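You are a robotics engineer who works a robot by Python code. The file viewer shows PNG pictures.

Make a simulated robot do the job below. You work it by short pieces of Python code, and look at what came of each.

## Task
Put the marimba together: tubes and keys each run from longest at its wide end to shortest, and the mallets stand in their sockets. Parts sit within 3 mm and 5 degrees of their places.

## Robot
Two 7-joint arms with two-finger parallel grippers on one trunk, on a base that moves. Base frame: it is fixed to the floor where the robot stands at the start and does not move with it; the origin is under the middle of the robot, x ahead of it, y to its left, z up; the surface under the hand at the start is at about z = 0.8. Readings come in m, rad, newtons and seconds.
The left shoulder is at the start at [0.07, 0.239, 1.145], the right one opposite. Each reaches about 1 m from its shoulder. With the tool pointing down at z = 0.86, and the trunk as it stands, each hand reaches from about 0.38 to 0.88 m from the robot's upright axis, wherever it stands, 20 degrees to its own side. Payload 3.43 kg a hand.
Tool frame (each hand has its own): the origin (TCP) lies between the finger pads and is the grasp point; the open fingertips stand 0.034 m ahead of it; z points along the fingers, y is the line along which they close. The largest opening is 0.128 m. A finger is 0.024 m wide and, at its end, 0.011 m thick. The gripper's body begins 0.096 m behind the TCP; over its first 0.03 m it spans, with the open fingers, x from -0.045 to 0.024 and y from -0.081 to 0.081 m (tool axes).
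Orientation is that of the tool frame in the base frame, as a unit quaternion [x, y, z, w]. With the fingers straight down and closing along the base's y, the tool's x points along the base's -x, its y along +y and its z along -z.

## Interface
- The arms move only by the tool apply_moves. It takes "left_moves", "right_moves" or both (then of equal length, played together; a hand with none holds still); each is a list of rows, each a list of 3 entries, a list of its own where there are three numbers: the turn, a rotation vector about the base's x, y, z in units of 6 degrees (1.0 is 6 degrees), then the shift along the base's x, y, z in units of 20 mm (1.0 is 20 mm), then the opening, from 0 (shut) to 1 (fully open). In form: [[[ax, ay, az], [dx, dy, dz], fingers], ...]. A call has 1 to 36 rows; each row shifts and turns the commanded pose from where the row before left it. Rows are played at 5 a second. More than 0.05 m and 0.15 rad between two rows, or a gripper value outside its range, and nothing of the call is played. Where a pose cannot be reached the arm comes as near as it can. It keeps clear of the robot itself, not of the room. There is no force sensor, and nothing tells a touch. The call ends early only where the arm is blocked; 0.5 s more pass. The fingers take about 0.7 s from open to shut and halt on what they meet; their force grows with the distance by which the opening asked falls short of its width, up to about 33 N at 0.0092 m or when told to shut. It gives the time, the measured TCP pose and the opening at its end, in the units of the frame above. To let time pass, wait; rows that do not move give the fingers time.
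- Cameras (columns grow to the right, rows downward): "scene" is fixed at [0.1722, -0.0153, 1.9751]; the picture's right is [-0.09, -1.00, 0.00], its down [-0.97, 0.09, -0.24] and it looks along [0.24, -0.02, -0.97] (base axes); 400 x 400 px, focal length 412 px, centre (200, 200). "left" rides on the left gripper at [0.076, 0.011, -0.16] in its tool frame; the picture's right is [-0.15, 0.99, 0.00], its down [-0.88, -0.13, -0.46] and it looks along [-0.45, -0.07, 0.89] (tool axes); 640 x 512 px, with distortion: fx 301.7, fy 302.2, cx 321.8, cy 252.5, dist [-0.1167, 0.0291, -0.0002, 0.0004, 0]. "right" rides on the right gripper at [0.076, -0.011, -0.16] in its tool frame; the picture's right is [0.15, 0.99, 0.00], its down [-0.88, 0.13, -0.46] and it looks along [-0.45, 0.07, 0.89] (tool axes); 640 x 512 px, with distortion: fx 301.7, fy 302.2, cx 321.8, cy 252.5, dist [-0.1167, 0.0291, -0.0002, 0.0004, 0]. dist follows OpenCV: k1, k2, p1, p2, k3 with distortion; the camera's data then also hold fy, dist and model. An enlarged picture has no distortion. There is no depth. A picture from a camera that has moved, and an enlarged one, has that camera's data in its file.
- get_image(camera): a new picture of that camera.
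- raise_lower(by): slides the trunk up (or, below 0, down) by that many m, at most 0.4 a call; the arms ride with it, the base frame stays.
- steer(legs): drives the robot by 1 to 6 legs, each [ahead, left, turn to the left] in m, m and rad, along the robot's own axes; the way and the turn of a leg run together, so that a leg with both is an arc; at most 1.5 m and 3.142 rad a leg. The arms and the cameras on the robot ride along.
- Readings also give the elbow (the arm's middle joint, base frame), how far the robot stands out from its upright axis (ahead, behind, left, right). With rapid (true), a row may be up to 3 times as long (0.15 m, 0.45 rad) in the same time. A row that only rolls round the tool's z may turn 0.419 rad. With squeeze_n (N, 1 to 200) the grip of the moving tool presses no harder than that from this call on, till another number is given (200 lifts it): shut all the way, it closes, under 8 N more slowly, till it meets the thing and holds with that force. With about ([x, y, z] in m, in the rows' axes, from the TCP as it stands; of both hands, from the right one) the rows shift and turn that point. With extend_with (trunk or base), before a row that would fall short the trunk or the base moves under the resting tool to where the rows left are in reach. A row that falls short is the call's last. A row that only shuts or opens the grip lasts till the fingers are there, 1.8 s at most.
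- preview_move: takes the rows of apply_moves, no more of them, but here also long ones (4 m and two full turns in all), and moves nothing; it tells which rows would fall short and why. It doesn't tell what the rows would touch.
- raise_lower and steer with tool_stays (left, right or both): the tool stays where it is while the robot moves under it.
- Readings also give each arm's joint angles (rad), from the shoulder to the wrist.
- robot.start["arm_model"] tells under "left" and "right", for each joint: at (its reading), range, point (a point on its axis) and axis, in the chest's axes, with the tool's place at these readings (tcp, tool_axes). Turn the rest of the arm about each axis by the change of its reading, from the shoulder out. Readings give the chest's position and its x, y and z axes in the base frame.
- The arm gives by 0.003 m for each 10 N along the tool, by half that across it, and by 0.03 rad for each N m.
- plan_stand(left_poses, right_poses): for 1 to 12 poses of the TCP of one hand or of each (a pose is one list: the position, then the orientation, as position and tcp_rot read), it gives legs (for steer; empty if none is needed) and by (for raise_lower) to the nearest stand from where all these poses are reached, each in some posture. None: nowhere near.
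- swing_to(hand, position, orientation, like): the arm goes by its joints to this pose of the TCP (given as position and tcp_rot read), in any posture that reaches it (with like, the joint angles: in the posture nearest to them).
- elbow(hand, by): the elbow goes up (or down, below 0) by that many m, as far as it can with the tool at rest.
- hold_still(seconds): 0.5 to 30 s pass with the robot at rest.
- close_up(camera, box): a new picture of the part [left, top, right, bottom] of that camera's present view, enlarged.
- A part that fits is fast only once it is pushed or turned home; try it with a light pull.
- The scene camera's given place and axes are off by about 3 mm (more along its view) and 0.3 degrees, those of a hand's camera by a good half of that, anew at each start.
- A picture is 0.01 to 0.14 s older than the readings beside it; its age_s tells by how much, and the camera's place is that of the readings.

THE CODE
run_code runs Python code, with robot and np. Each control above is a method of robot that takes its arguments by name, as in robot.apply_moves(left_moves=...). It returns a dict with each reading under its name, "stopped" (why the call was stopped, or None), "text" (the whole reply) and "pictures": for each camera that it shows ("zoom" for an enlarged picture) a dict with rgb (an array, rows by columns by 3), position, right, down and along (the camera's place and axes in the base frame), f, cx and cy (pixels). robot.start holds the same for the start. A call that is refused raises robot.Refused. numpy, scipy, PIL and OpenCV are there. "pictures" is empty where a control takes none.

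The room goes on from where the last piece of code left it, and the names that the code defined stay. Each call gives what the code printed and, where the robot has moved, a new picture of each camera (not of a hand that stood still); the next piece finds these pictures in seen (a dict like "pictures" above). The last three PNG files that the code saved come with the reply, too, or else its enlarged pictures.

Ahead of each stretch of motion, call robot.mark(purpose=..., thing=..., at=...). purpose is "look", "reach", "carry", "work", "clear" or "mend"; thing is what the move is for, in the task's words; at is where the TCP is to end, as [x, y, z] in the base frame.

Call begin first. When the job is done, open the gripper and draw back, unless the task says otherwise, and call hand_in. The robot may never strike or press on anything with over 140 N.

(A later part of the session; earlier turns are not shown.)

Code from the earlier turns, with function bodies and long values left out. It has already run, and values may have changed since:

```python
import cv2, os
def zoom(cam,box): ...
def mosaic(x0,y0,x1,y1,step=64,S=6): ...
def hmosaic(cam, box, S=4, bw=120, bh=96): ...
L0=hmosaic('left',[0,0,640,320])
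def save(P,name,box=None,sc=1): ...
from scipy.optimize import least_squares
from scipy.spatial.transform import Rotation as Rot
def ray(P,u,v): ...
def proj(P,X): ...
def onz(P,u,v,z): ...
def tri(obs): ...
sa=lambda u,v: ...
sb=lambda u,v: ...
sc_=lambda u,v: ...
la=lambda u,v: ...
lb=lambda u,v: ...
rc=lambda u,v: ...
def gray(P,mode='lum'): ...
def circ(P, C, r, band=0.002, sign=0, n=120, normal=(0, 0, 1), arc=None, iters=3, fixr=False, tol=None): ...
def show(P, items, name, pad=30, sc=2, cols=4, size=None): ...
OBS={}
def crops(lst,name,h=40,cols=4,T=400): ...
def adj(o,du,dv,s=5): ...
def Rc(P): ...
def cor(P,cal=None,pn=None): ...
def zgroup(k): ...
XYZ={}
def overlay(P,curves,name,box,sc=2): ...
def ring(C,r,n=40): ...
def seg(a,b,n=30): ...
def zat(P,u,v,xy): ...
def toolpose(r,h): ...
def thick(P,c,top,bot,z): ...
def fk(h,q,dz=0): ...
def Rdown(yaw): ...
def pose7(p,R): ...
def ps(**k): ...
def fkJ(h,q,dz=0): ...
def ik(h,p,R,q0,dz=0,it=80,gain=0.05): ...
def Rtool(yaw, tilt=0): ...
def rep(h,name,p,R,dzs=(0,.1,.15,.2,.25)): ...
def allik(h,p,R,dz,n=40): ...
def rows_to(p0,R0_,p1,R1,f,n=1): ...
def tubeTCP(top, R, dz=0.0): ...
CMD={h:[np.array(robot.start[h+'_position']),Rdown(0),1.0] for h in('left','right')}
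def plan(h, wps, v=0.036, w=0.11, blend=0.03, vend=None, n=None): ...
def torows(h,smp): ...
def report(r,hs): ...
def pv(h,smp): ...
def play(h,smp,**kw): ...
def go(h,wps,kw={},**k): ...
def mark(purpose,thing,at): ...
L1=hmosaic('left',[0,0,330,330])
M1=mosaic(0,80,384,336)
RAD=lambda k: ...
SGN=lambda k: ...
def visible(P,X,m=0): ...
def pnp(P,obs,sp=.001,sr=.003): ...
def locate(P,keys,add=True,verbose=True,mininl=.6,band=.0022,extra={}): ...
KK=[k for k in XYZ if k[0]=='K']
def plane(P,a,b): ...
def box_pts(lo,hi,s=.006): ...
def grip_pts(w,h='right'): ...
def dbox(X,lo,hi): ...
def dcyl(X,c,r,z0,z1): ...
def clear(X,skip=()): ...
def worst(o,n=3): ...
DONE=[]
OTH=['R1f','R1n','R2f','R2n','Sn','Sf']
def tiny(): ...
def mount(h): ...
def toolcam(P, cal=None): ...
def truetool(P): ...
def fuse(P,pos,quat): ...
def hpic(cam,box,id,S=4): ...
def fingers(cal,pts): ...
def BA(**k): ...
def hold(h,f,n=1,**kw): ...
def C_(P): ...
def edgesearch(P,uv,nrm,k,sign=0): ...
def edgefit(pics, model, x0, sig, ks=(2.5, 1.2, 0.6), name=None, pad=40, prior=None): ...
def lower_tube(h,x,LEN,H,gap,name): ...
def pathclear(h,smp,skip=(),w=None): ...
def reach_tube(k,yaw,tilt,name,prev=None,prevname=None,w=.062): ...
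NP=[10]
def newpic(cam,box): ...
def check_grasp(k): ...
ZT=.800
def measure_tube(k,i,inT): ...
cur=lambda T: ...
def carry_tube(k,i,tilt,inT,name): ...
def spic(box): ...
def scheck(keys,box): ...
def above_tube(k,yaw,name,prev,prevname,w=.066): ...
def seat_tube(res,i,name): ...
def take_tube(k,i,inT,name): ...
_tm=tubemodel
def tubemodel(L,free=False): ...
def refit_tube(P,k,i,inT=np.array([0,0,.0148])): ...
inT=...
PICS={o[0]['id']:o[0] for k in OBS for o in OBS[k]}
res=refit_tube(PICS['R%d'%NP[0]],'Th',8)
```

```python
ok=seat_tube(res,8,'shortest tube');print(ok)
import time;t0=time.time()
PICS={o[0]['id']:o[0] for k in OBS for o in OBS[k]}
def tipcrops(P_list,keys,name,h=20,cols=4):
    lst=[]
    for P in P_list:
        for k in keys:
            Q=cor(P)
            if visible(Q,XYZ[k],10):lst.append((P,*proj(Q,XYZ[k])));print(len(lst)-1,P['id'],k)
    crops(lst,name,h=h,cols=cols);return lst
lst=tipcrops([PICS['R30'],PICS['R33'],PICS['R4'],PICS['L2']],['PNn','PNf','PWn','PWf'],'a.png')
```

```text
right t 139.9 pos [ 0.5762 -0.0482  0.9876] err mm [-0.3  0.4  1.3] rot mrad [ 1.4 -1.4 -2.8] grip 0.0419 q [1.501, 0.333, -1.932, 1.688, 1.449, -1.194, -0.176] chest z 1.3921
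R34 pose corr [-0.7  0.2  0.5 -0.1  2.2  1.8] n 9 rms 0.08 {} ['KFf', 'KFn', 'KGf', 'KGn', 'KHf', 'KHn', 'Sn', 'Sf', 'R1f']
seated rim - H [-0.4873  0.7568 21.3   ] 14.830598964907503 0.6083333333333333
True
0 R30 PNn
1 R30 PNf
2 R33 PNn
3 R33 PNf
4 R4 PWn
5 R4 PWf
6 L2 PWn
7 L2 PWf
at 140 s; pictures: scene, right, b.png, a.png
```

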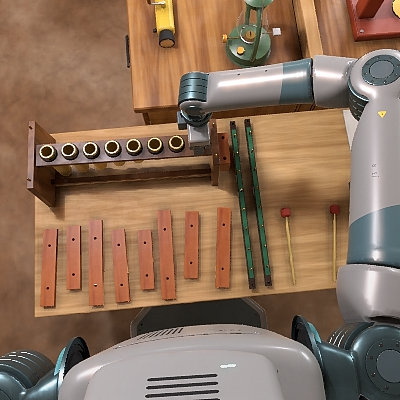

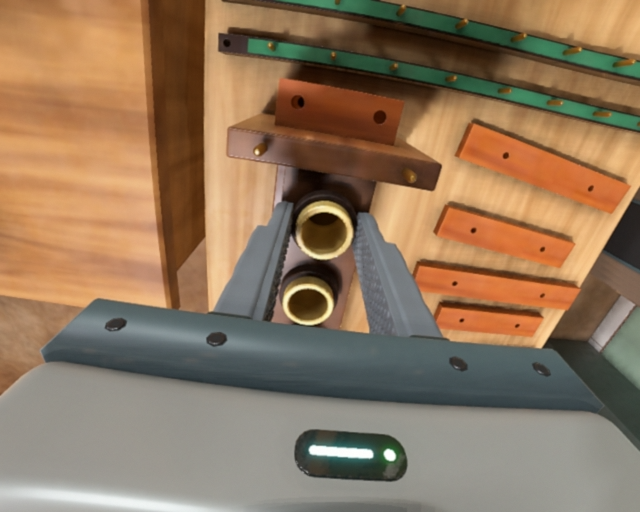

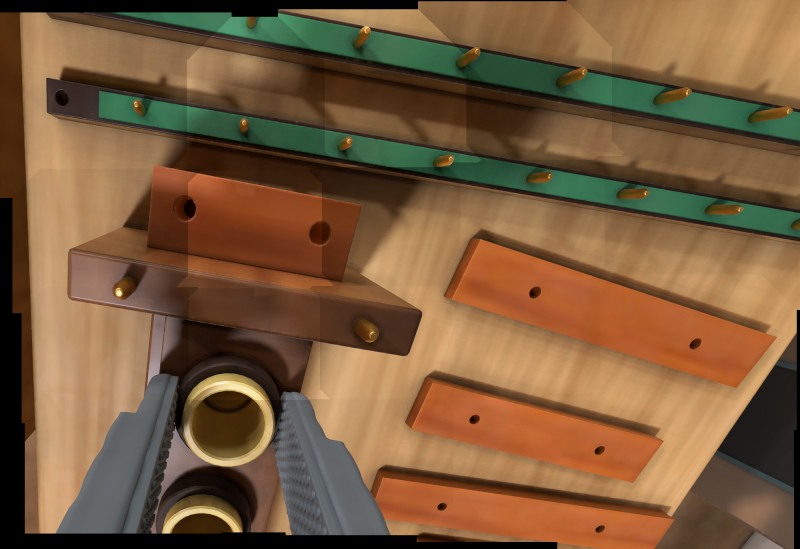

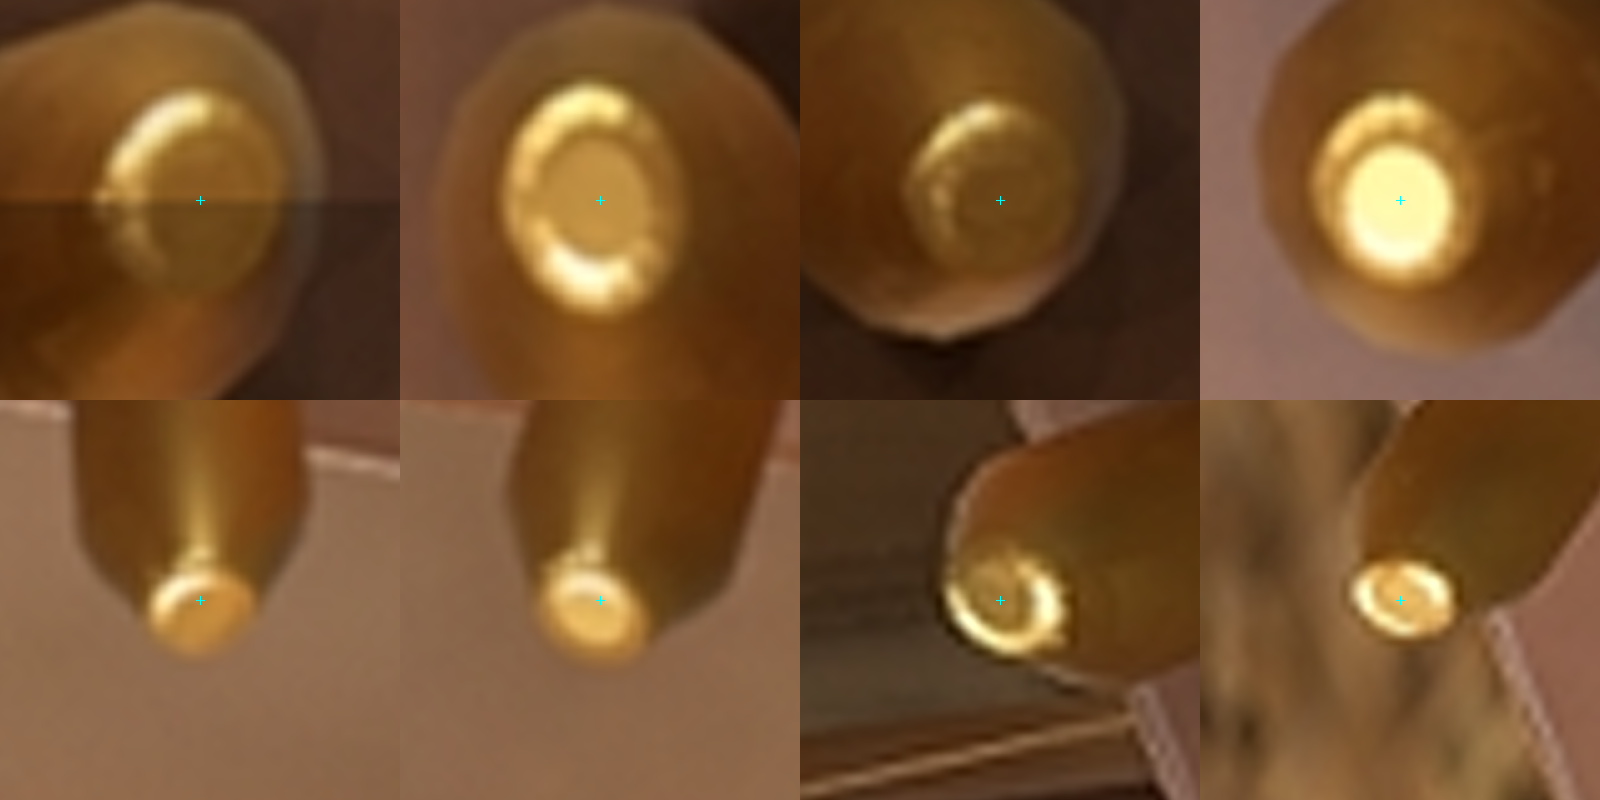

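```python
for (P,u,v),k,(du,dv) in zip(lst,['PNn','PNf','PNn','PNf','PWn','PWf'],[(2,-6),(-3,-1),(0,-5),(-3,3),(2,15),(-5,16)]):
    OBS[k].append((P,u+du/10,v+dv/10))
t0=time.time();sd=BA();print(time.time()-t0)
for k in['H1','H8','PWn','PWf','PNn','PNf','R1f','R1n','R2f','R2n','Sn','Sf']:print(k,XYZ[k])
print('spans',[np.linalg.norm(XYZ[a]-XYZ[b]) for a,b in(('PWn','PNn'),('PWf','PNf'),('R1f','R1n'),('R2f','R2n'))])
def yaw_of(d):return np.degrees(np.arctan2(d[1],d[0]))
def railgrasp(n):
    a,b=XYZ['R%dn'%n],XYZ['R%df'%n];c=(a+b)/2
    return np.array([c[0],c[1],c[2]-.0165+.034]),Rdown(yaw_of(b-a))
pG,RG=railgrasp(1);pA=pG+[0,0,.055]
mark('clear','shortest tube',CMD['right'][0]+[0,0,.05]);hold('right',.056);DONE.append('Th')
p0,R0_,_=CMD['right']
smp=plan('right',[(p0+[0,0,.07],R0_,.056),([pG[0]+.01,pG[1],1.06],Rdown(20),.034),(pA+[0,0,.08],RG,.032),(pA,RG,.032)],blend=.04,v=.034,w=.12,vend=4)
t=pv('right',smp);c=pathclear('right',smp,['Th']);print(len(smp),t,c)
assert 'fall short' not in t and c[0][1]>5
mark('reach','first rail',pG);r=play('right',smp)
P=newpic('right',[100,0,640,320]);save(P,'a.png',sc=.5)
locate(P,KK+OTH,band=.003)
p,R=truetool(P);print('true-cmd',(p-CMD['right'][0])*1000,Rot.from_matrix(R@CMD['right'][1].T).as_rotvec()*1000)
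```

```text
rms mm 0.053 [('R20', 'H5', array([ 0.06, -0.39]))]
scene [ 3.67 -2.81  3.77 -1.22 -3.31  0.95] sd [0.64 0.63 0.63 0.54 0.54 0.4 ]
left [ 0.78 -0.76  1.46  0.42  0.    2.85] sd [0.24 0.36 0.59 0.69 0.65 0.66]
right [-1.46 -0.57  3.04  0.76  1.59  0.58] sd [0.18 0.3  0.47 0.3  0.39 0.41]
{'key': (np.float64(0.8139), np.float64(0.53)), 'pin': (np.float64(0.9789), np.float64(0.51)), 'rack': (np.float64(0.9499), np.float64(0.51)), 'rail': (np.float64(0.82), np.float64(0.53)), 'railpin': (np.float64(0.8416), np.float64(0.53)), 'sock': (np.float64(0.9099), np.float64(0.52))}
13.011434555053711
H1 [0.5859 0.3438 0.9499]
H8 [ 0.5773 -0.0481  0.9499]
PWn [0.5152 0.3894 0.9789]
PWf [0.6584 0.3862 0.9789]
PNn [ 0.5331 -0.0912  0.9789]
PNf [ 0.6195 -0.093   0.9789]
R1f [ 0.6845 -0.1627  0.82  ]
R1n [ 0.2038 -0.1629  0.82  ]
R2f [ 0.6877 -0.208   0.82  ]
R2n [ 0.207 -0.208  0.82 ]
Sn [ 0.5458 -0.1186  0.9099]
Sf [ 0.6058 -0.1199  0.9099]
spans [np.float64(0.480943023506814), np.float64(0.48077490507380083), np.float64(0.48068553547065973), np.float64(0.48074882503373073)]
right t 140.4 pos [ 0.5762 -0.048   0.9876] err mm [-0.3  0.6  1.3] rot mrad [ 0.   0.  -2.8] grip 0.0558 q [1.501, 0.332, -1.932, 1.686, 1.449, -1.196, -0.178] chest z 1.3921
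21 every row is in reach [('rack', 11), ('narrow', 21), ('pins', 28), ('u7', 29)]
right t 145.1 pos [ 0.4434 -0.1607  0.8945] err mm [-0.7  2.1  2. ] rot mrad [-4.  -0.  -0.6] grip 0.0327 q [1.295, 0.62, -2.023, 2.049, 1.047, -1.164, 1.595] chest z 1.3936
R35 pose corr [-1.1 -0.   0.1  0.8 -0.3  0.9] n 4 rms 0.03 {} ['KFf', 'KGf', 'KGn', 'KHf']
true-cmd [-0.5764  1.3766  1.0808] [-4.0128  0.9348 -1.4982]
at 145 s; pictures: scene, right, a.png
```

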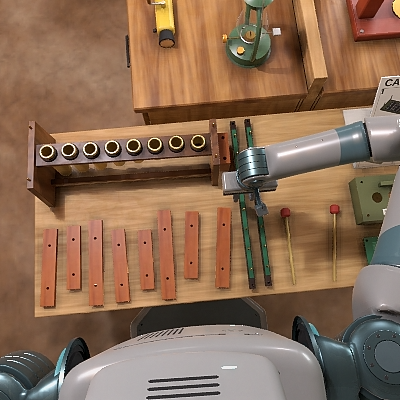

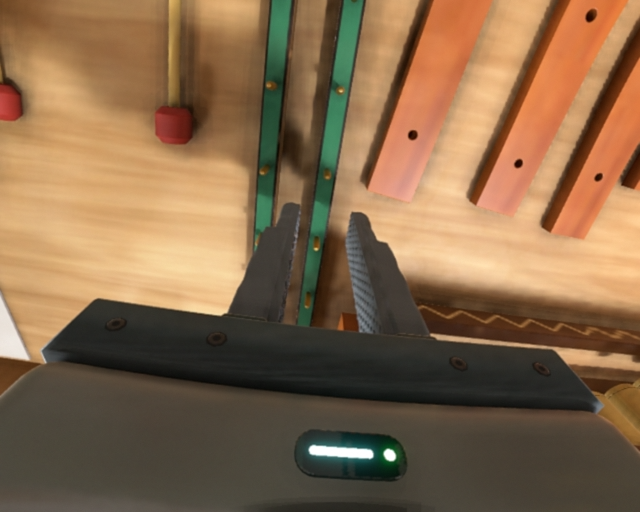

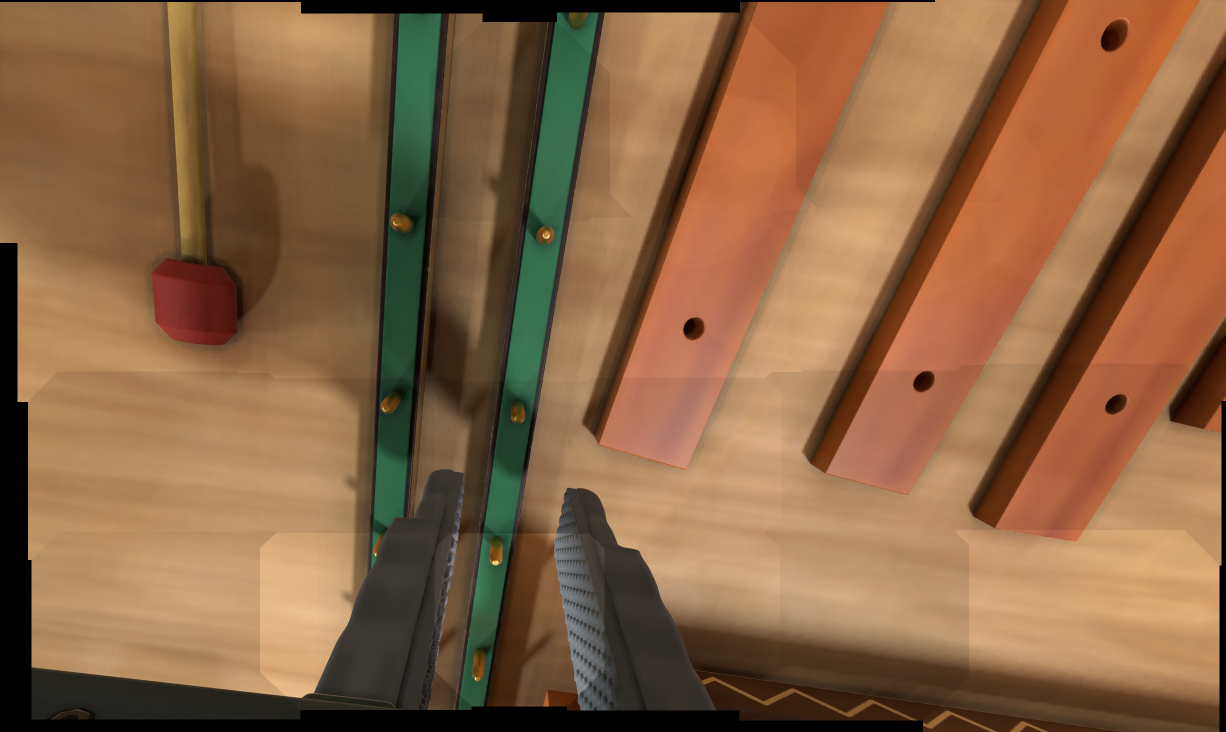

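```python
off=p-CMD['right'][0]
pG2=pG-off
mark('reach','first rail',pG2)
r=go('right',[(pG2+[0,0,.03],RG,None),(pG2,RG,None)],v=.015,blend=.005)
assert abs(r['right_position'][2]-pG2[2])<.004
r=hold('right',0.0)
P=newpic('right',[100,0,640,320]);save(P,'a.png',sc=.5);PG1=P
locate(P,KK+OTH,band=.003)
p,R=truetool(P);print('true-cmd',(p-CMD['right'][0])*1000,Rot.from_matrix(R@CMD['right'][1].T).as_rotvec()*1000)
scheck(['R1n','R1f','R2n','R2f'],[220,105,284,297]);
```

```text
right t 146.6 pos [ 0.4439 -0.1638  0.8366] err mm [-0.8  0.4  0.2] rot mrad [-4.  -0.  -0.6] grip 0.0327 q [1.196, 0.592, -2.035, 1.93, 0.977, -1.103, 1.562] chest z 1.3936
right t 147.2 pos [ 0.4438 -0.1637  0.8363] err mm [-0.9  0.5 -0.1] rot mrad [-4.  -0.  -0.6] grip 0.0153 q [1.196, 0.592, -2.035, 1.929, 0.977, -1.103, 1.562] chest z 1.3936
R36 pose corr [-0.2  0.5 -0.  -0.8 -0.4  1.4] n 2 rms 0.01 {} ['KGf', 'KHf']
true-cmd [-0.4218  1.1652  0.0427] [-3.7811 -0.6997 -1.6785]
{'R1n': ([0.06, -0.07], 1.0), 'R1f': ([0.12, 0.09], 1.0), 'R2n': ([0.07, 0.06], 1.0), 'R2f': ([0.08, -0.06], 1.0)}
at 147 s; pictures: scene, right, a.png
```

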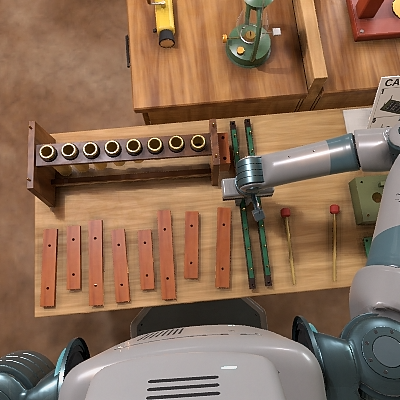

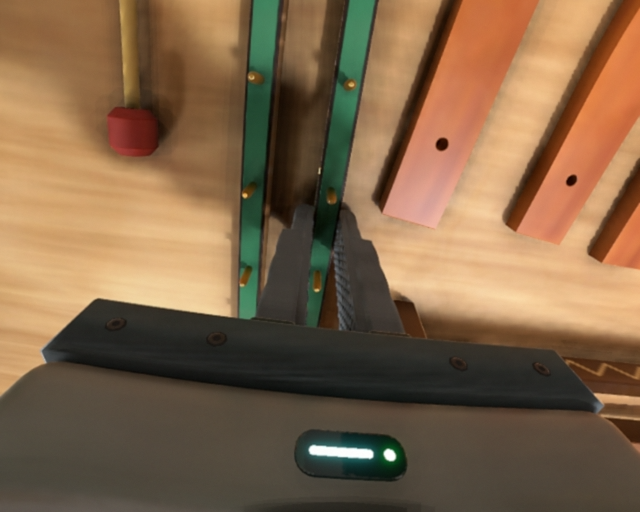

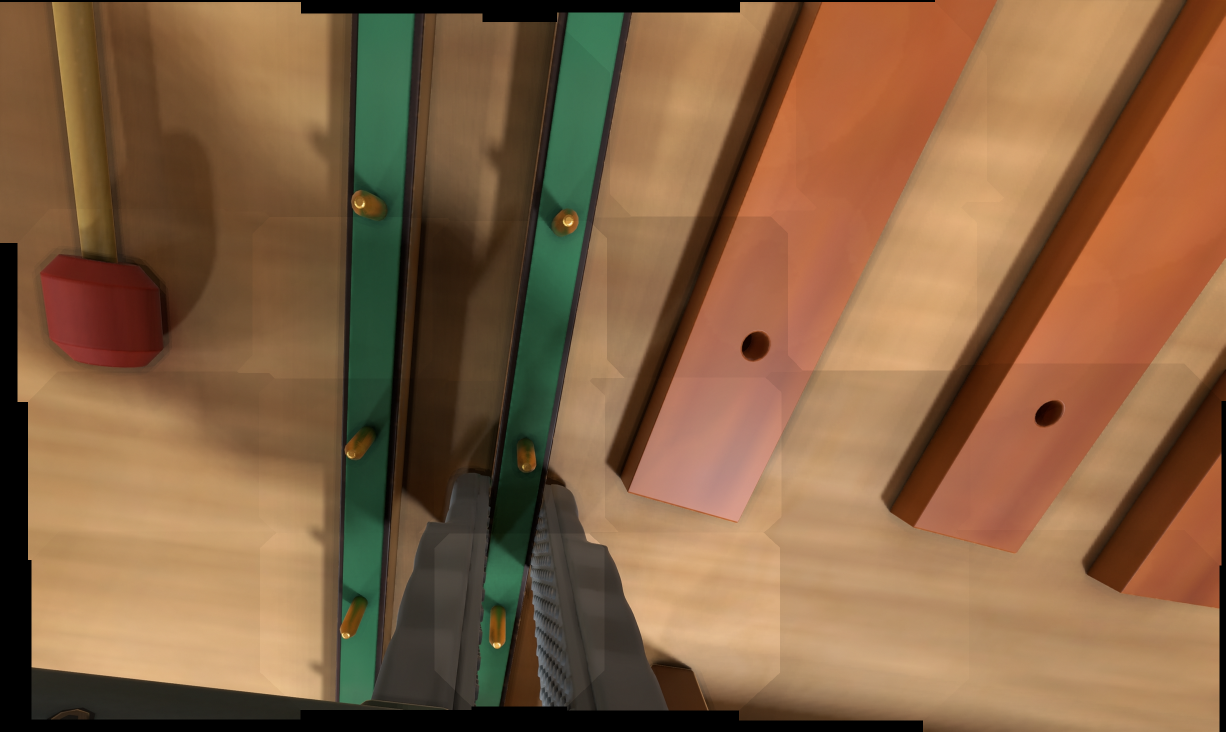

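```python
def frame(a,b):
    x=(b-a)/np.linalg.norm(b-a);y=np.cross([0,0,1],x);y/=np.linalg.norm(y);return (a+b)/2,np.stack([x,y,np.cross(x,y)],1)
RH=.020
def carry_rail(n,side,p,R,name):
    c,Rr_=frame(XYZ['R%dn'%n],XYZ['R%df'%n])
    inR=(Rr_.T@(p-c),Rr_.T@R)
    up=np.array([0,0,RH+.009])
    ct,Rt=frame(XYZ['PN'+side]+up,XYZ['PW'+side]+up)
    pH=ct+Rt@inR[0]-[-.0003,.0011,0];Rp=Rot.from_rotvec([0,0,.004]).as_matrix()@Rt@inR[1]
    p0,R0_,_=CMD['right']
    wps=[([p0[0],p0[1]-.002,p0[2]+.05],R0_,None),([p0[0],p0[1]-.005,1.075],R0_,None),([pH[0],pH[1],1.068],Rp,None),(pH,Rp,None)]
    smp=plan('right',wps,blend=.03,v=.03,w=.09,vend=4)
    X=box_pts([-.25,-.008,-RH],[.25,.008,0]);Xt=(X-inR[0])@inR[1];o={}
    for pp,RR,f in smp:
        Y=Xt@RR.T+pp
        for kk,v in clear(Y).items():o[kk]=min(o.get(kk,9),v)
        o['block']=min(o.get('block',9),dbox(Y,[.528,-.135,.85],[.622,-.1,.911]).min())
    o.pop('table');t=pv('right',smp);print(len(smp),t,worst(o,5),pathclear('right',smp,w=.016))
    assert 'fall short' not in t and worst(o)[0][1]>5
    mark('carry',name,pH);play('right',smp)
    return inR
inR=carry_rail(1,'f',p,R,'first rail')
PR=newpic('right',[180,0,640,320]);PL=newpic('left',[0,0,330,330]);PS=spic([0,100,256,190])
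save(PS,'a.png');save(PL,'b.png',[500,700,1300,1450]);save(PR,'c.png',sc=.5)
```

```text
29 every row is in reach [('pins', 7), ('block', 22), ('wide', 23), ('narrow', 23), ('u8', 28)] [('table', 8), ('narrow', 20), ('u5', 30), ('u4', 31)]
right t 154.1 pos [0.6397 0.1472 1.0253] err mm [0.3 1.6 1. ] rot mrad [-0.5  1.  -7.7] grip 0.0153 q [1.461, -0.131, -1.794, 1.068, 1.569, -1.328, -0.272] chest z 1.3962
at 154 s; pictures: scene, right, a.png, b.png, c.png
```

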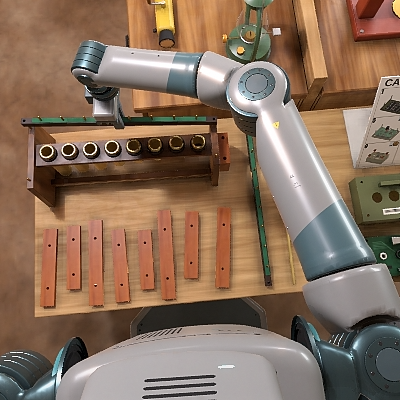

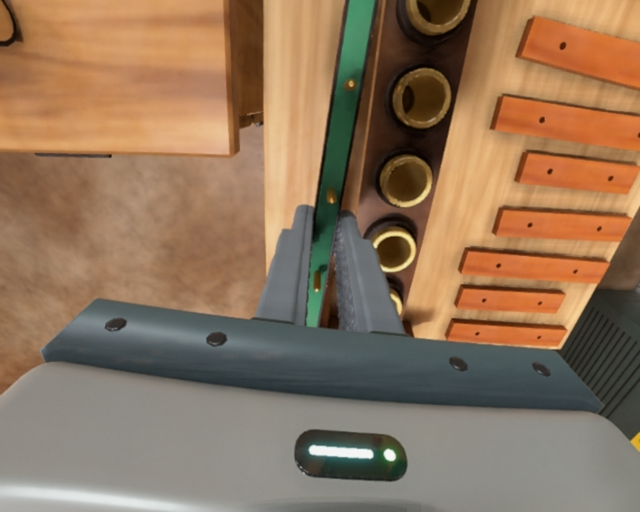

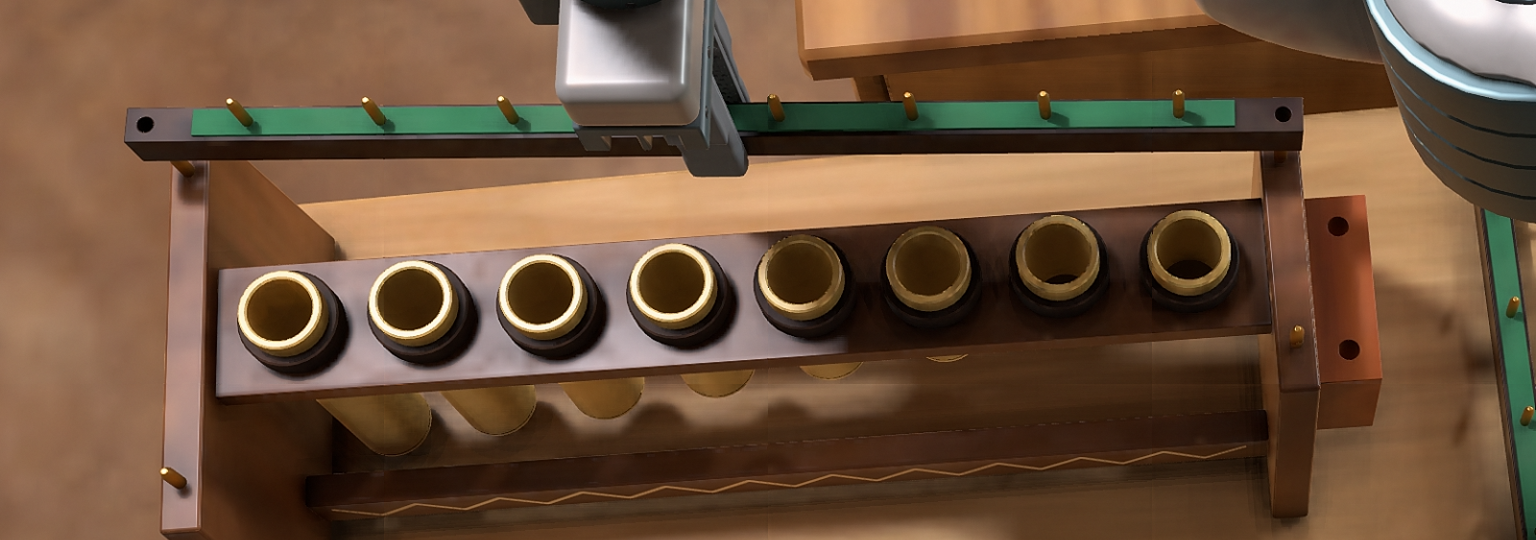

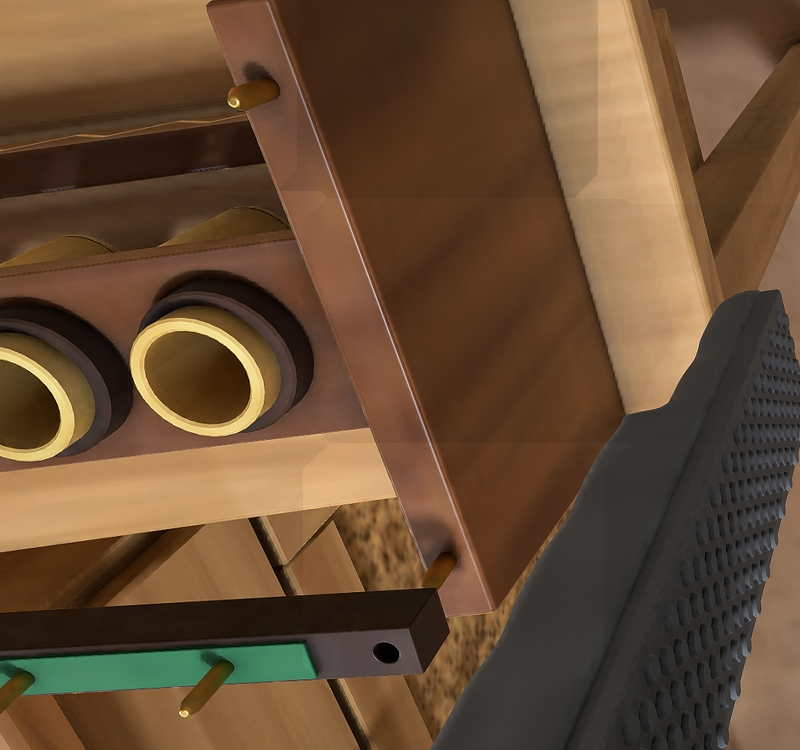

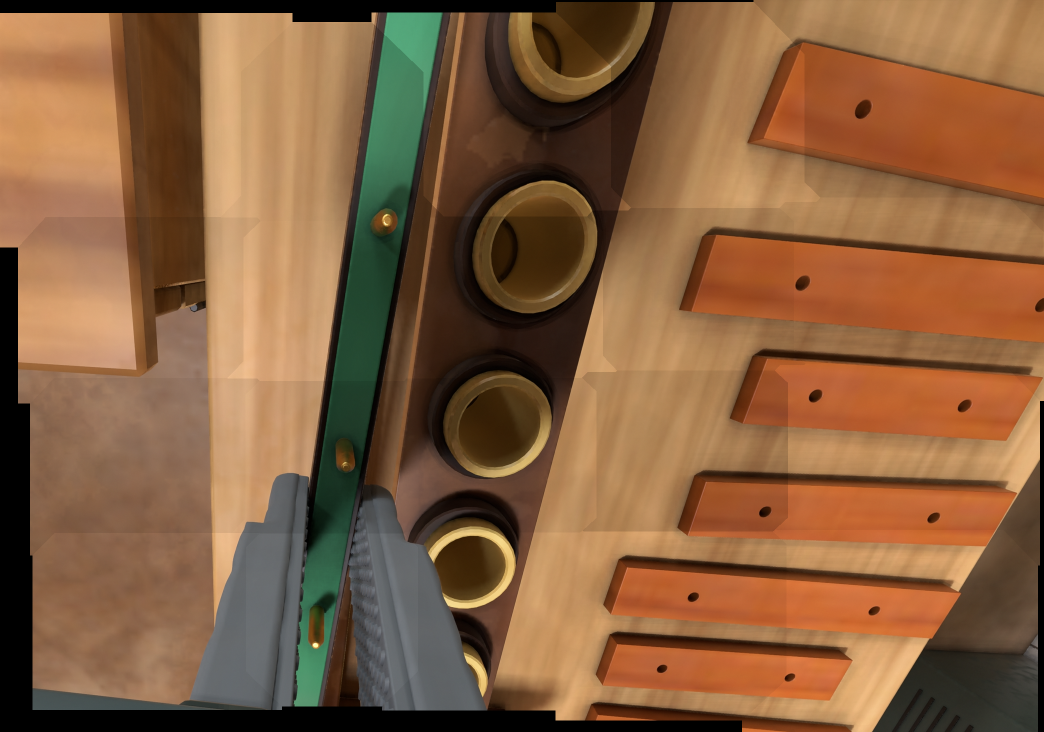

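```python
def tipmatch(Pref,uvref,Pnew,guess,h=12,s=14):
    def patch(P,uv,h):
        M=np.array([[3.,0,3*h-3*uv[0]],[0,3.,3*h-3*uv[1]]]);return cv2.warpAffine(P['rgb'],M,(6*h,6*h),flags=cv2.INTER_CUBIC)
    r=cv2.matchTemplate(patch(Pnew,guess,h+s),patch(Pref,uvref,h),cv2.TM_CCOEFF_NORMED);j,i=np.unravel_index(r.argmax(),r.shape)
    return np.array(guess)+(np.array([i,j])-3*s)/3,r.max()
def pinobs(P,Pref,ks):
    o={}
    for k in ks:
        uv,sc=tipmatch(Pref,proj(cor(Pref),XYZ[k]),P,proj(cor(P),XYZ[k]))
        if sc>.85:o[k]=uv
    return o
ex=pinobs(PL,L1,['PWn']);print(ex)
locate(PL,KK,band=.003,extra=ex);locate(PR,KK,band=.003)
o=pinobs(PS,M1,['PWn','PNn']);print({k:(onz(cor(PS),*v,XYZ[k][2])-XYZ[k])*1000 for k,v in o.items()})
UK=['U%d'%i for i in range(1,9)]
for i,k in enumerate(UK):
    OBS[k]=[];X=XYZ['H%d'%(i+1)]+[0,0,.0205];s=k
    for P in(PS,PL,PR):
        Q=C_(P)
        if not visible(Q,X,60):continue
        C,r_,inl=circ(Q,X,.01415,.0012,sign=1,iters=4,fixr=True);C,r_,inl=circ(Q,C,.01415,.0005,sign=1,iters=2,tol=.00015)
        s+=' | %s %s r%.2f %.2f'%(P['id'],((C-X)[:2]*1000).round(1),r_*1000,inl)
        if inl>.7 and abs(r_-.01415)<.0002:OBS[k].append((P,*proj(Q,C)))
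    print(s, tri([(cor(o[0]),*o[1:]) for o in OBS[k]])[0]-XYZ['H%d'%(i+1)] if len(OBS[k])>1 else '')
def rail_from_tool(P,inR):
    p,R=truetool(P);Rr_=R@inR[1].T;return p-Rr_@inR[0],Rr_
HALF=.24037
def measure_rail(PS,PL,PR,side,inR):
    c,Rr_=rail_from_tool(PR,inR);ob=[];items=[]
    for P,s in((PS,1),(PS,-1),(PL,1)):
        Q=C_(P);X=c+Rr_[:,0]*HALF*s
        C,r_,inl=circ(Q,X,.00343,.0028,sign=1,n=60,fixr=True,iters=4);C,r_,inl=circ(Q,C,.00343,.001,sign=1,n=60)
        print(P['id'],s,round(r_*1000,2),inl);items.append((Q,C,r_))
        if inl>.6 and abs(r_-.00343)<.0004:ob.append((Q,s,proj(Q,C)))
    show(None,items,'a.png',cols=3,pad=20)
    def ends(x):
        R2=Rot.from_rotvec(x[3:]).as_matrix()@Rr_;return c+x[:3],R2
    def res(x):
        cc,R2=ends(x)
        return np.concatenate([(proj(Q,cc+R2[:,0]*HALF*s)-uv)*np.linalg.norm(cc+R2[:,0]*HALF*s-Q['position'])/Q['f']/.00012 for Q,s,uv in ob]+[x[:3]/.0005,x[3:]/.005])
    f=least_squares(res,np.zeros(6),x_scale=1e-3);cc,R2=ends(f.x)
    print('vs hand',f.x*1000,'res',f.fun[:-6].round(1))
    E={e:cc+R2[:,0]*HALF*s-R2[:,2]*RH for e,s in(('W',1),('N',-1))}
    for e in E:print(e,'hole mouth - pin tip',(E[e]-XYZ['P'+e+side])*1000)
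    print('roll',R2[2,1]*1000)
    return E
E=measure_rail(PS,PL,PR,'f',inR)
```

```text
{'PWn': array([733.5573, 802.0167])}
L39 pose corr [-0.2 -0.2 -1.  -0.1  0.4 -0.1] n 5 rms 0.02 {} ['KAf', 'KBf', 'KCf', 'KDf', 'PWn']
R38 pose corr [-0.2  0.1  0.7 -0.4  0.1 -1. ] n 10 rms 0.03 {} ['KBf', 'KBn', 'KCf', 'KCn', 'KDf', 'KDn', 'KEf', 'KEn', 'KFf', 'KGf']
{'PWn': array([ 0., -0.,  0.])}
U1 | M40 [ 0.4 -0.1] r14.19 0.93 | L39 [ 0.2 -1.1] r14.19 1.00 [-0.     -0.0004  0.0214]
U2 | M40 [ 1.  -0.3] r14.22 0.80 | L39 [ 0.8 -1.4] r14.18 1.00 [ 0.0006 -0.0006  0.0214]
U3 | M40 [-0.3 -0.3] r14.18 0.83 | L39 [-0.3 -1.6] r14.17 1.00 | R38 [-0.9  0.1] r13.98 0.24 [-0.0006 -0.0006  0.0214]
U4 | M40 [ 0.6 -0.9] r14.27 0.80 | L39 [ 0.4 -2.4] r14.16 1.00 | R38 [ 0.  -0.6] r14.17 0.85 [ 0.0002 -0.0011  0.0215]
U5 | M40 [ 0.5 -0.3] r14.17 0.82 | R38 [ 0.1 -0.2] r14.19 0.86 [ 0.0003 -0.0004  0.0212]
U6 | M40 [0.6 0.4] r14.16 0.93 | R38 [0.1 0.5] r14.20 0.97 [0.0004 0.0004 0.0212]
U7 | M40 [1.6 0.2] r14.15 0.80 
U8 | M40 [-0.3 -0.7] r14.09 0.94 
M40 1 3.59 1.0
M40 -1 3.46 1.0
L39 1 3.52 1.0
vs hand [ 0.07   -0.1736  0.1104  0.0012 -0.0002 -1.7837] res [ 0.4  0.2 -0.7  0.  -0.2  0.2]
W hole mouth - pin tip [1.2091 0.0398 9.1329]
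N hole mouth - pin tip [-0.9394  0.254   9.1487]
roll 0.2159021445433362
at 154 s; pictures: a.png
```

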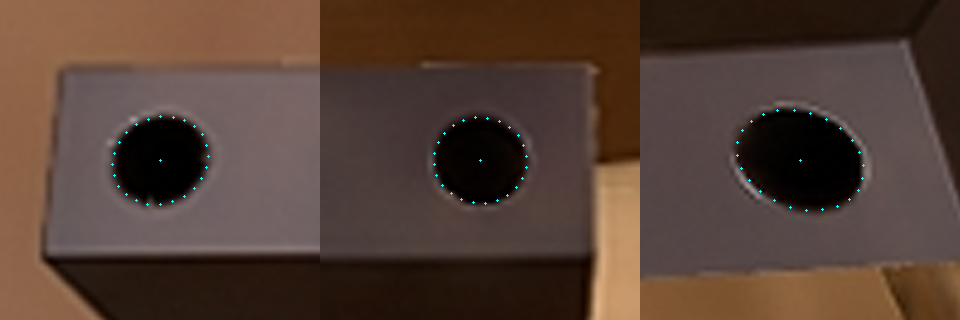

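```python
def lower_rail(E,side,name):
    p0,R0_,_=CMD['right']
    W,N=XYZ['PW'+side],XYZ['PN'+side]
    a=(E['W']-E['N']);a/=np.linalg.norm(a);b=(W-N)/np.linalg.norm(W-N)
    rv=np.cross(a,b);R=Rot.from_rotvec(rv).as_matrix()@R0_
    d=(W+N)/2-(E['W']+E['N'])/2;print('corr',d*1000,rv*1000)
    mark('carry',name,p0+d+[0,0,-.0175])
    smp=[(p0+d+[0,0,z],R,0.) for z in(.0065,.004,.002,0,-.002,-.0045,-.0075,-.011,-.014,-.0165,-.0175)]
    return play('right',smp)
r=lower_rail(E,'f','first rail')
PR=newpic('right',[180,0,640,320]);PL=newpic('left',[0,0,330,330]);PS=spic([0,100,256,190])
locate(PL,KK,band=.003,extra=pinobs(PL,L1,['PWn']));locate(PR,KK,band=.003)
E=measure_rail(PS,PL,PR,'f',inR)
save(PS,'a.png');save(PL,'b.png',[500,700,1300,1450])
```

```text
corr [-0.1349 -0.1469 -9.1408] [ 0.0326 -0.0026  4.4904]
right t 156.5 pos [0.639  0.147  0.9995] err mm [-0.3  1.5  1.8] rot mrad [-0.5  1.  -6.5] grip 0.0153 q [1.419, -0.145, -1.805, 1.028, 1.545, -1.307, -0.298] chest z 1.3963
L42 pose corr [-0.3 -0.1 -1.1 -0.3  0.5  0.3] n 5 rms 0.02 {} ['KAf', 'KBf', 'KCf', 'KDf', 'PWn']
R41 pose corr [-0.7 -0.1 -0.2  0.5  0.7 -1.7] n 10 rms 0.02 {} ['KBf', 'KBn', 'KCf', 'KCn', 'KDf', 'KDn', 'KEf', 'KEn', 'KFf', 'KGf']
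M43 1 3.64 1.0
M43 -1 3.5 0.9
L42 1 3.5 0.9166666666666666
vs hand [ 0.0236 -0.1694  0.014  -0.0504 -0.0009 -3.3603] res [ 0.1 -0.3 -0.4 -0.  -0.2 -0.3]
W hole mouth - pin tip [ -0.3278  -0.0562 -16.3136]
N hole mouth - pin tip [  0.1785  -0.0615 -15.6024]
roll 1.1414480378218688
at 157 s; pictures: scene, right, a.png, b.png
```

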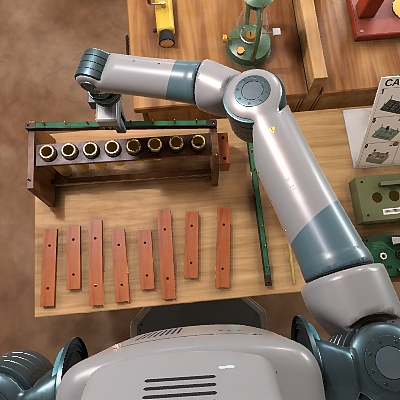

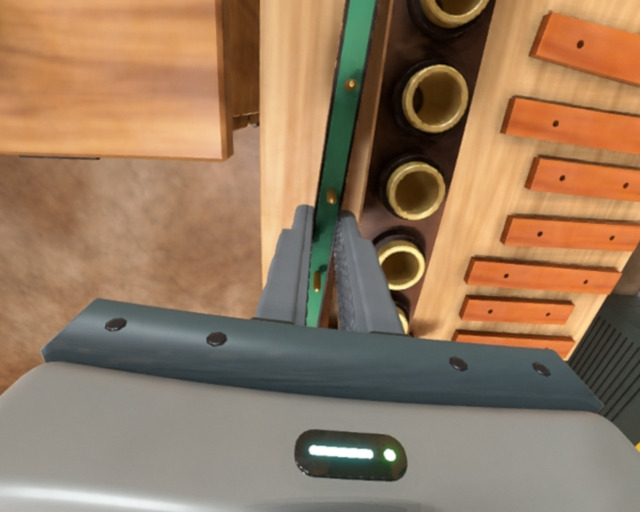

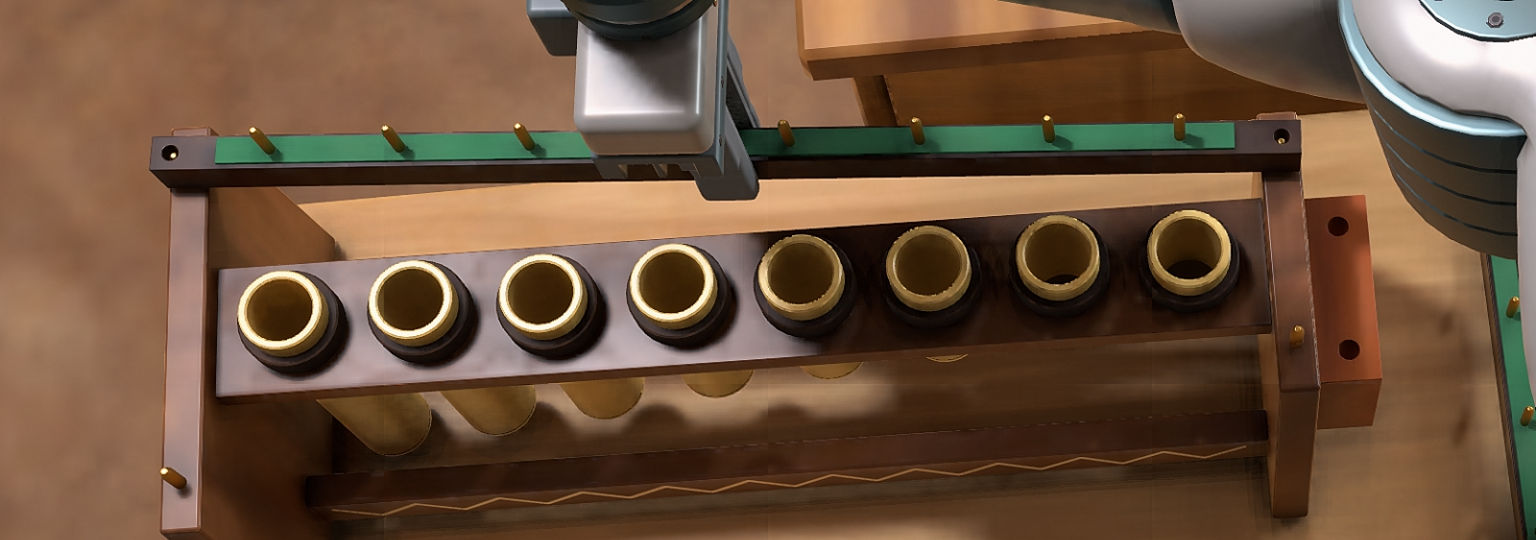

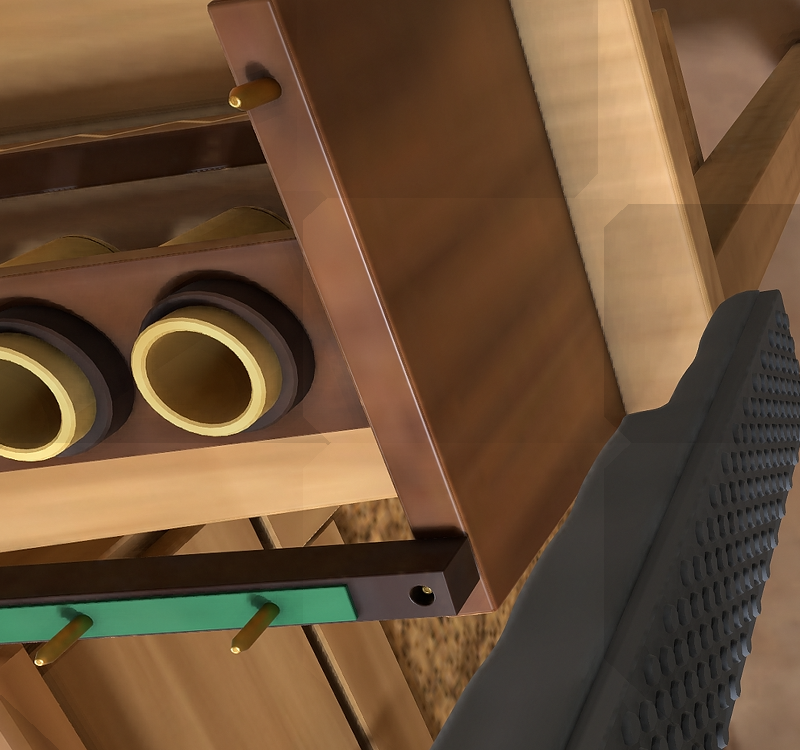

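```python
def pinmodel(k):
    def model(x,P):
        c=XYZ[k].copy();c[2]=x[0];d=P['position']-c;d[2]=0;e1=d/np.linalg.norm(d);e2=np.cross([0,0,1],e1)
        th=np.linspace(-1.1,1.1,20)[:,None]
        out=[(c+x[1]*(np.cos(th)*e1+np.sin(th)*e2),0)]
        s=np.linspace(.002,.011,12)[:,None]
        for sg in(1,-1):out.append((c+sg*x[1]*e2+s*np.array([0,0,1]),0))
        return out
    return model
for k,pics in(('PWn',[L0,PL,PICS['R4']]),('PNn',[L0,PICS['R3'],PICS['R34'] if 'R34' in PICS else PICS['R31']])):
    pics=[P for P in pics if visible(cor(P),XYZ[k],20)]
    x,sd,inl,n=edgefit([C_(P) for P in pics],pinmodel(k),[XYZ[k][2]-.017,.003],[.002,.0005],name='a.png' if k=='PWn' else 'b.png');print(k,(x[0]-XYZ[k][2])*1000,x[1]*1000,inl)
save(PL,'c.png',[840,1200,1020,1340],6)
```

```text
PWn -16.88528288127944 2.9308085296617676 1.0
PNn -17.03127057835396 2.907811873874058 0.9767441860465116
at 157 s; pictures: b.png, c.png
```

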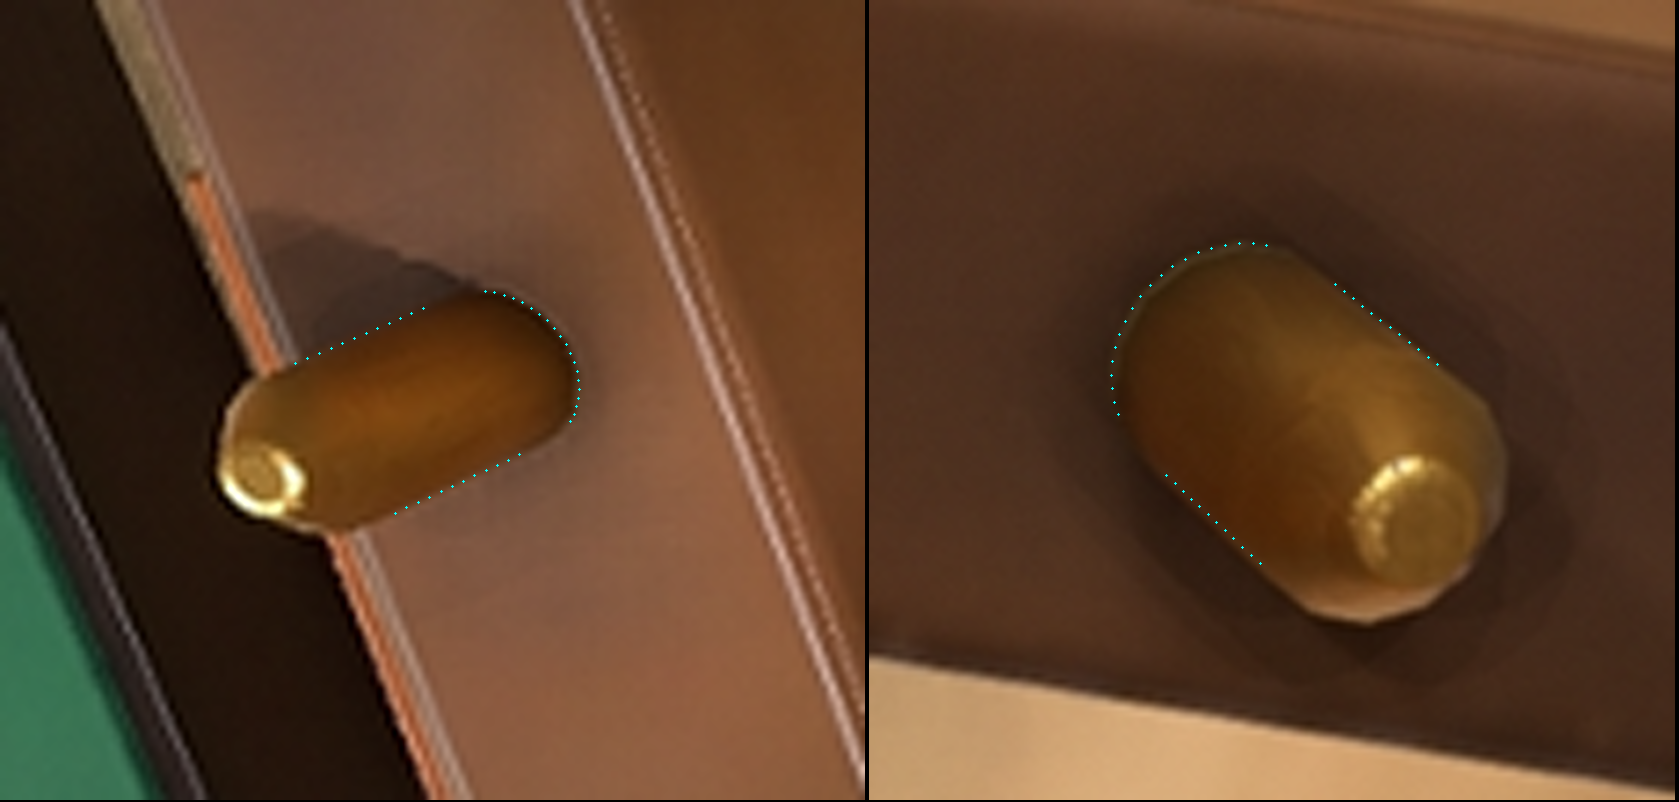

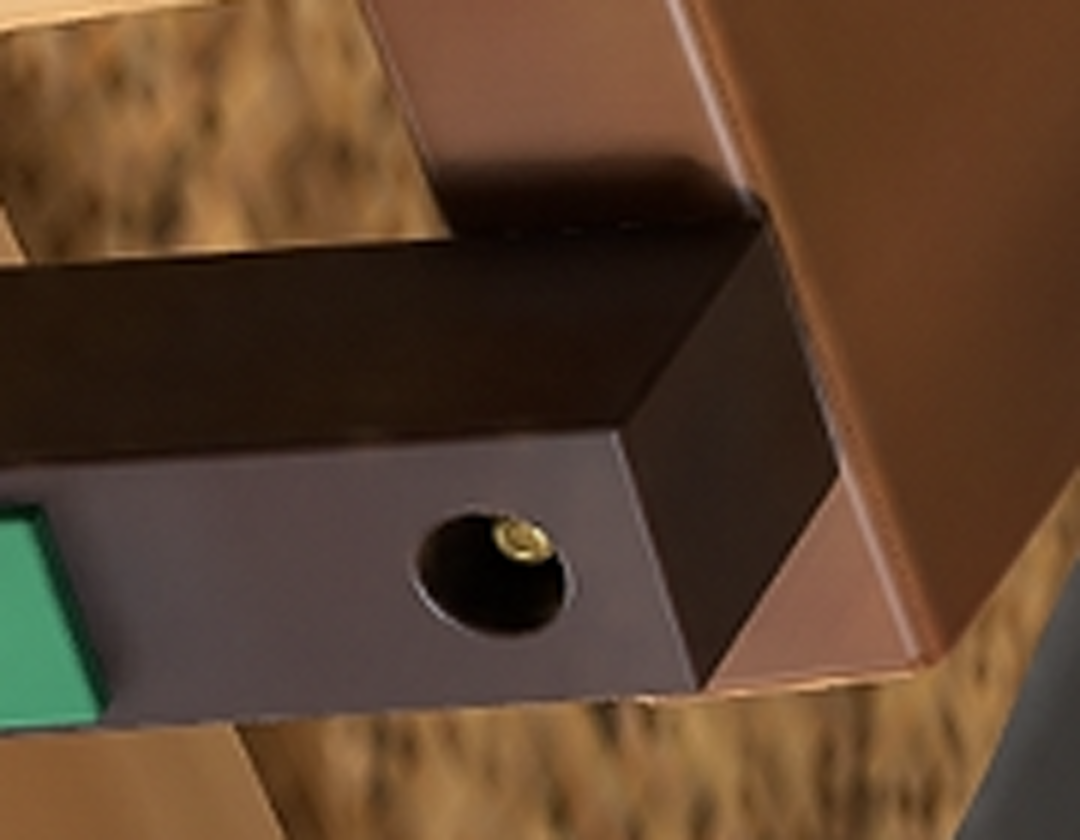

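```python
def above_rail(n,name,prevname):
    p0,R0_,_=CMD['right']
    pG,RG=railgrasp(n);pA=pG+[0,0,.055]
    smp=plan('right',[(p0+[0,0,.085],R0_,.03),([pG[0]+.02,pG[1]+.02,1.075],Rdown(8),.032),(pA+[0,0,.08],RG,.032),(pA,RG,.032)],blend=.04,v=.034,w=.12,vend=4)
    t=pv('right',smp);c=pathclear('right',smp);print(len(smp),t,c)
    assert 'fall short' not in t and c[0][1]>5
    mark('reach',name,pG);play('right',smp)
    P=newpic('right',[100,0,640,320]);save(P,'a.png',sc=.5)
    locate(P,KK+['R2n','R2f','Sn','Sf'],band=.003)
    p,R=truetool(P);print('true-cmd',(p-CMD['right'][0])*1000,Rot.from_matrix(R@CMD['right'][1].T).as_rotvec()*1000)
    return pG,RG,p-CMD['right'][0]
p0,R0_,_=CMD['right']
mark('work','first rail',p0-[0,0,.0025])
play('right',[(p0-[0,0,.0025],R0_,0.)])
mark('clear','first rail',p0+[0,0,.08]);hold('right',.030)
pG,RG,off=above_rail(2,'second rail','first rail')
PS=spic([0,100,256,190]);save(PS,'b.png')
```

```text
right t 157.0 pos [0.639  0.1471 0.9992] err mm [-0.3  1.6  4. ] rot mrad [ 0.8 -0.5 -6.5] grip 0.0153 q [1.417, -0.145, -1.805, 1.026, 1.541, -1.307, -0.297] chest z 1.3964
right t 157.6 pos [0.64   0.1495 0.9968] err mm [0.7 4.  1.6] rot mrad [-0.5  1.  -6.5] grip 0.0305 q [1.414, -0.147, -1.806, 1.025, 1.539, -1.306, -0.297] chest z 1.3962
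23 every row is in reach [('u5', 16), ('u4', 16), ('rack', 19), ('narrow', 37)]
right t 162.8 pos [ 0.446  -0.2069  0.8946] err mm [-1.4  1.1  2.1] rot mrad [-2.   6.   1.9] grip 0.0312 q [1.293, 0.735, -2.016, 2.065, 1.049, -1.143, 1.492] chest z 1.3925
R44 pose corr [-0.2 -0.4 -0.2  0.8 -0.3  0.5] n 2 rms 0.01 {} ['KGf', 'KHf']
true-cmd [-2.4403  0.2949  2.0979] [-1.7803  5.9397  1.2794]
at 163 s; pictures: scene, right, a.png, b.png
```

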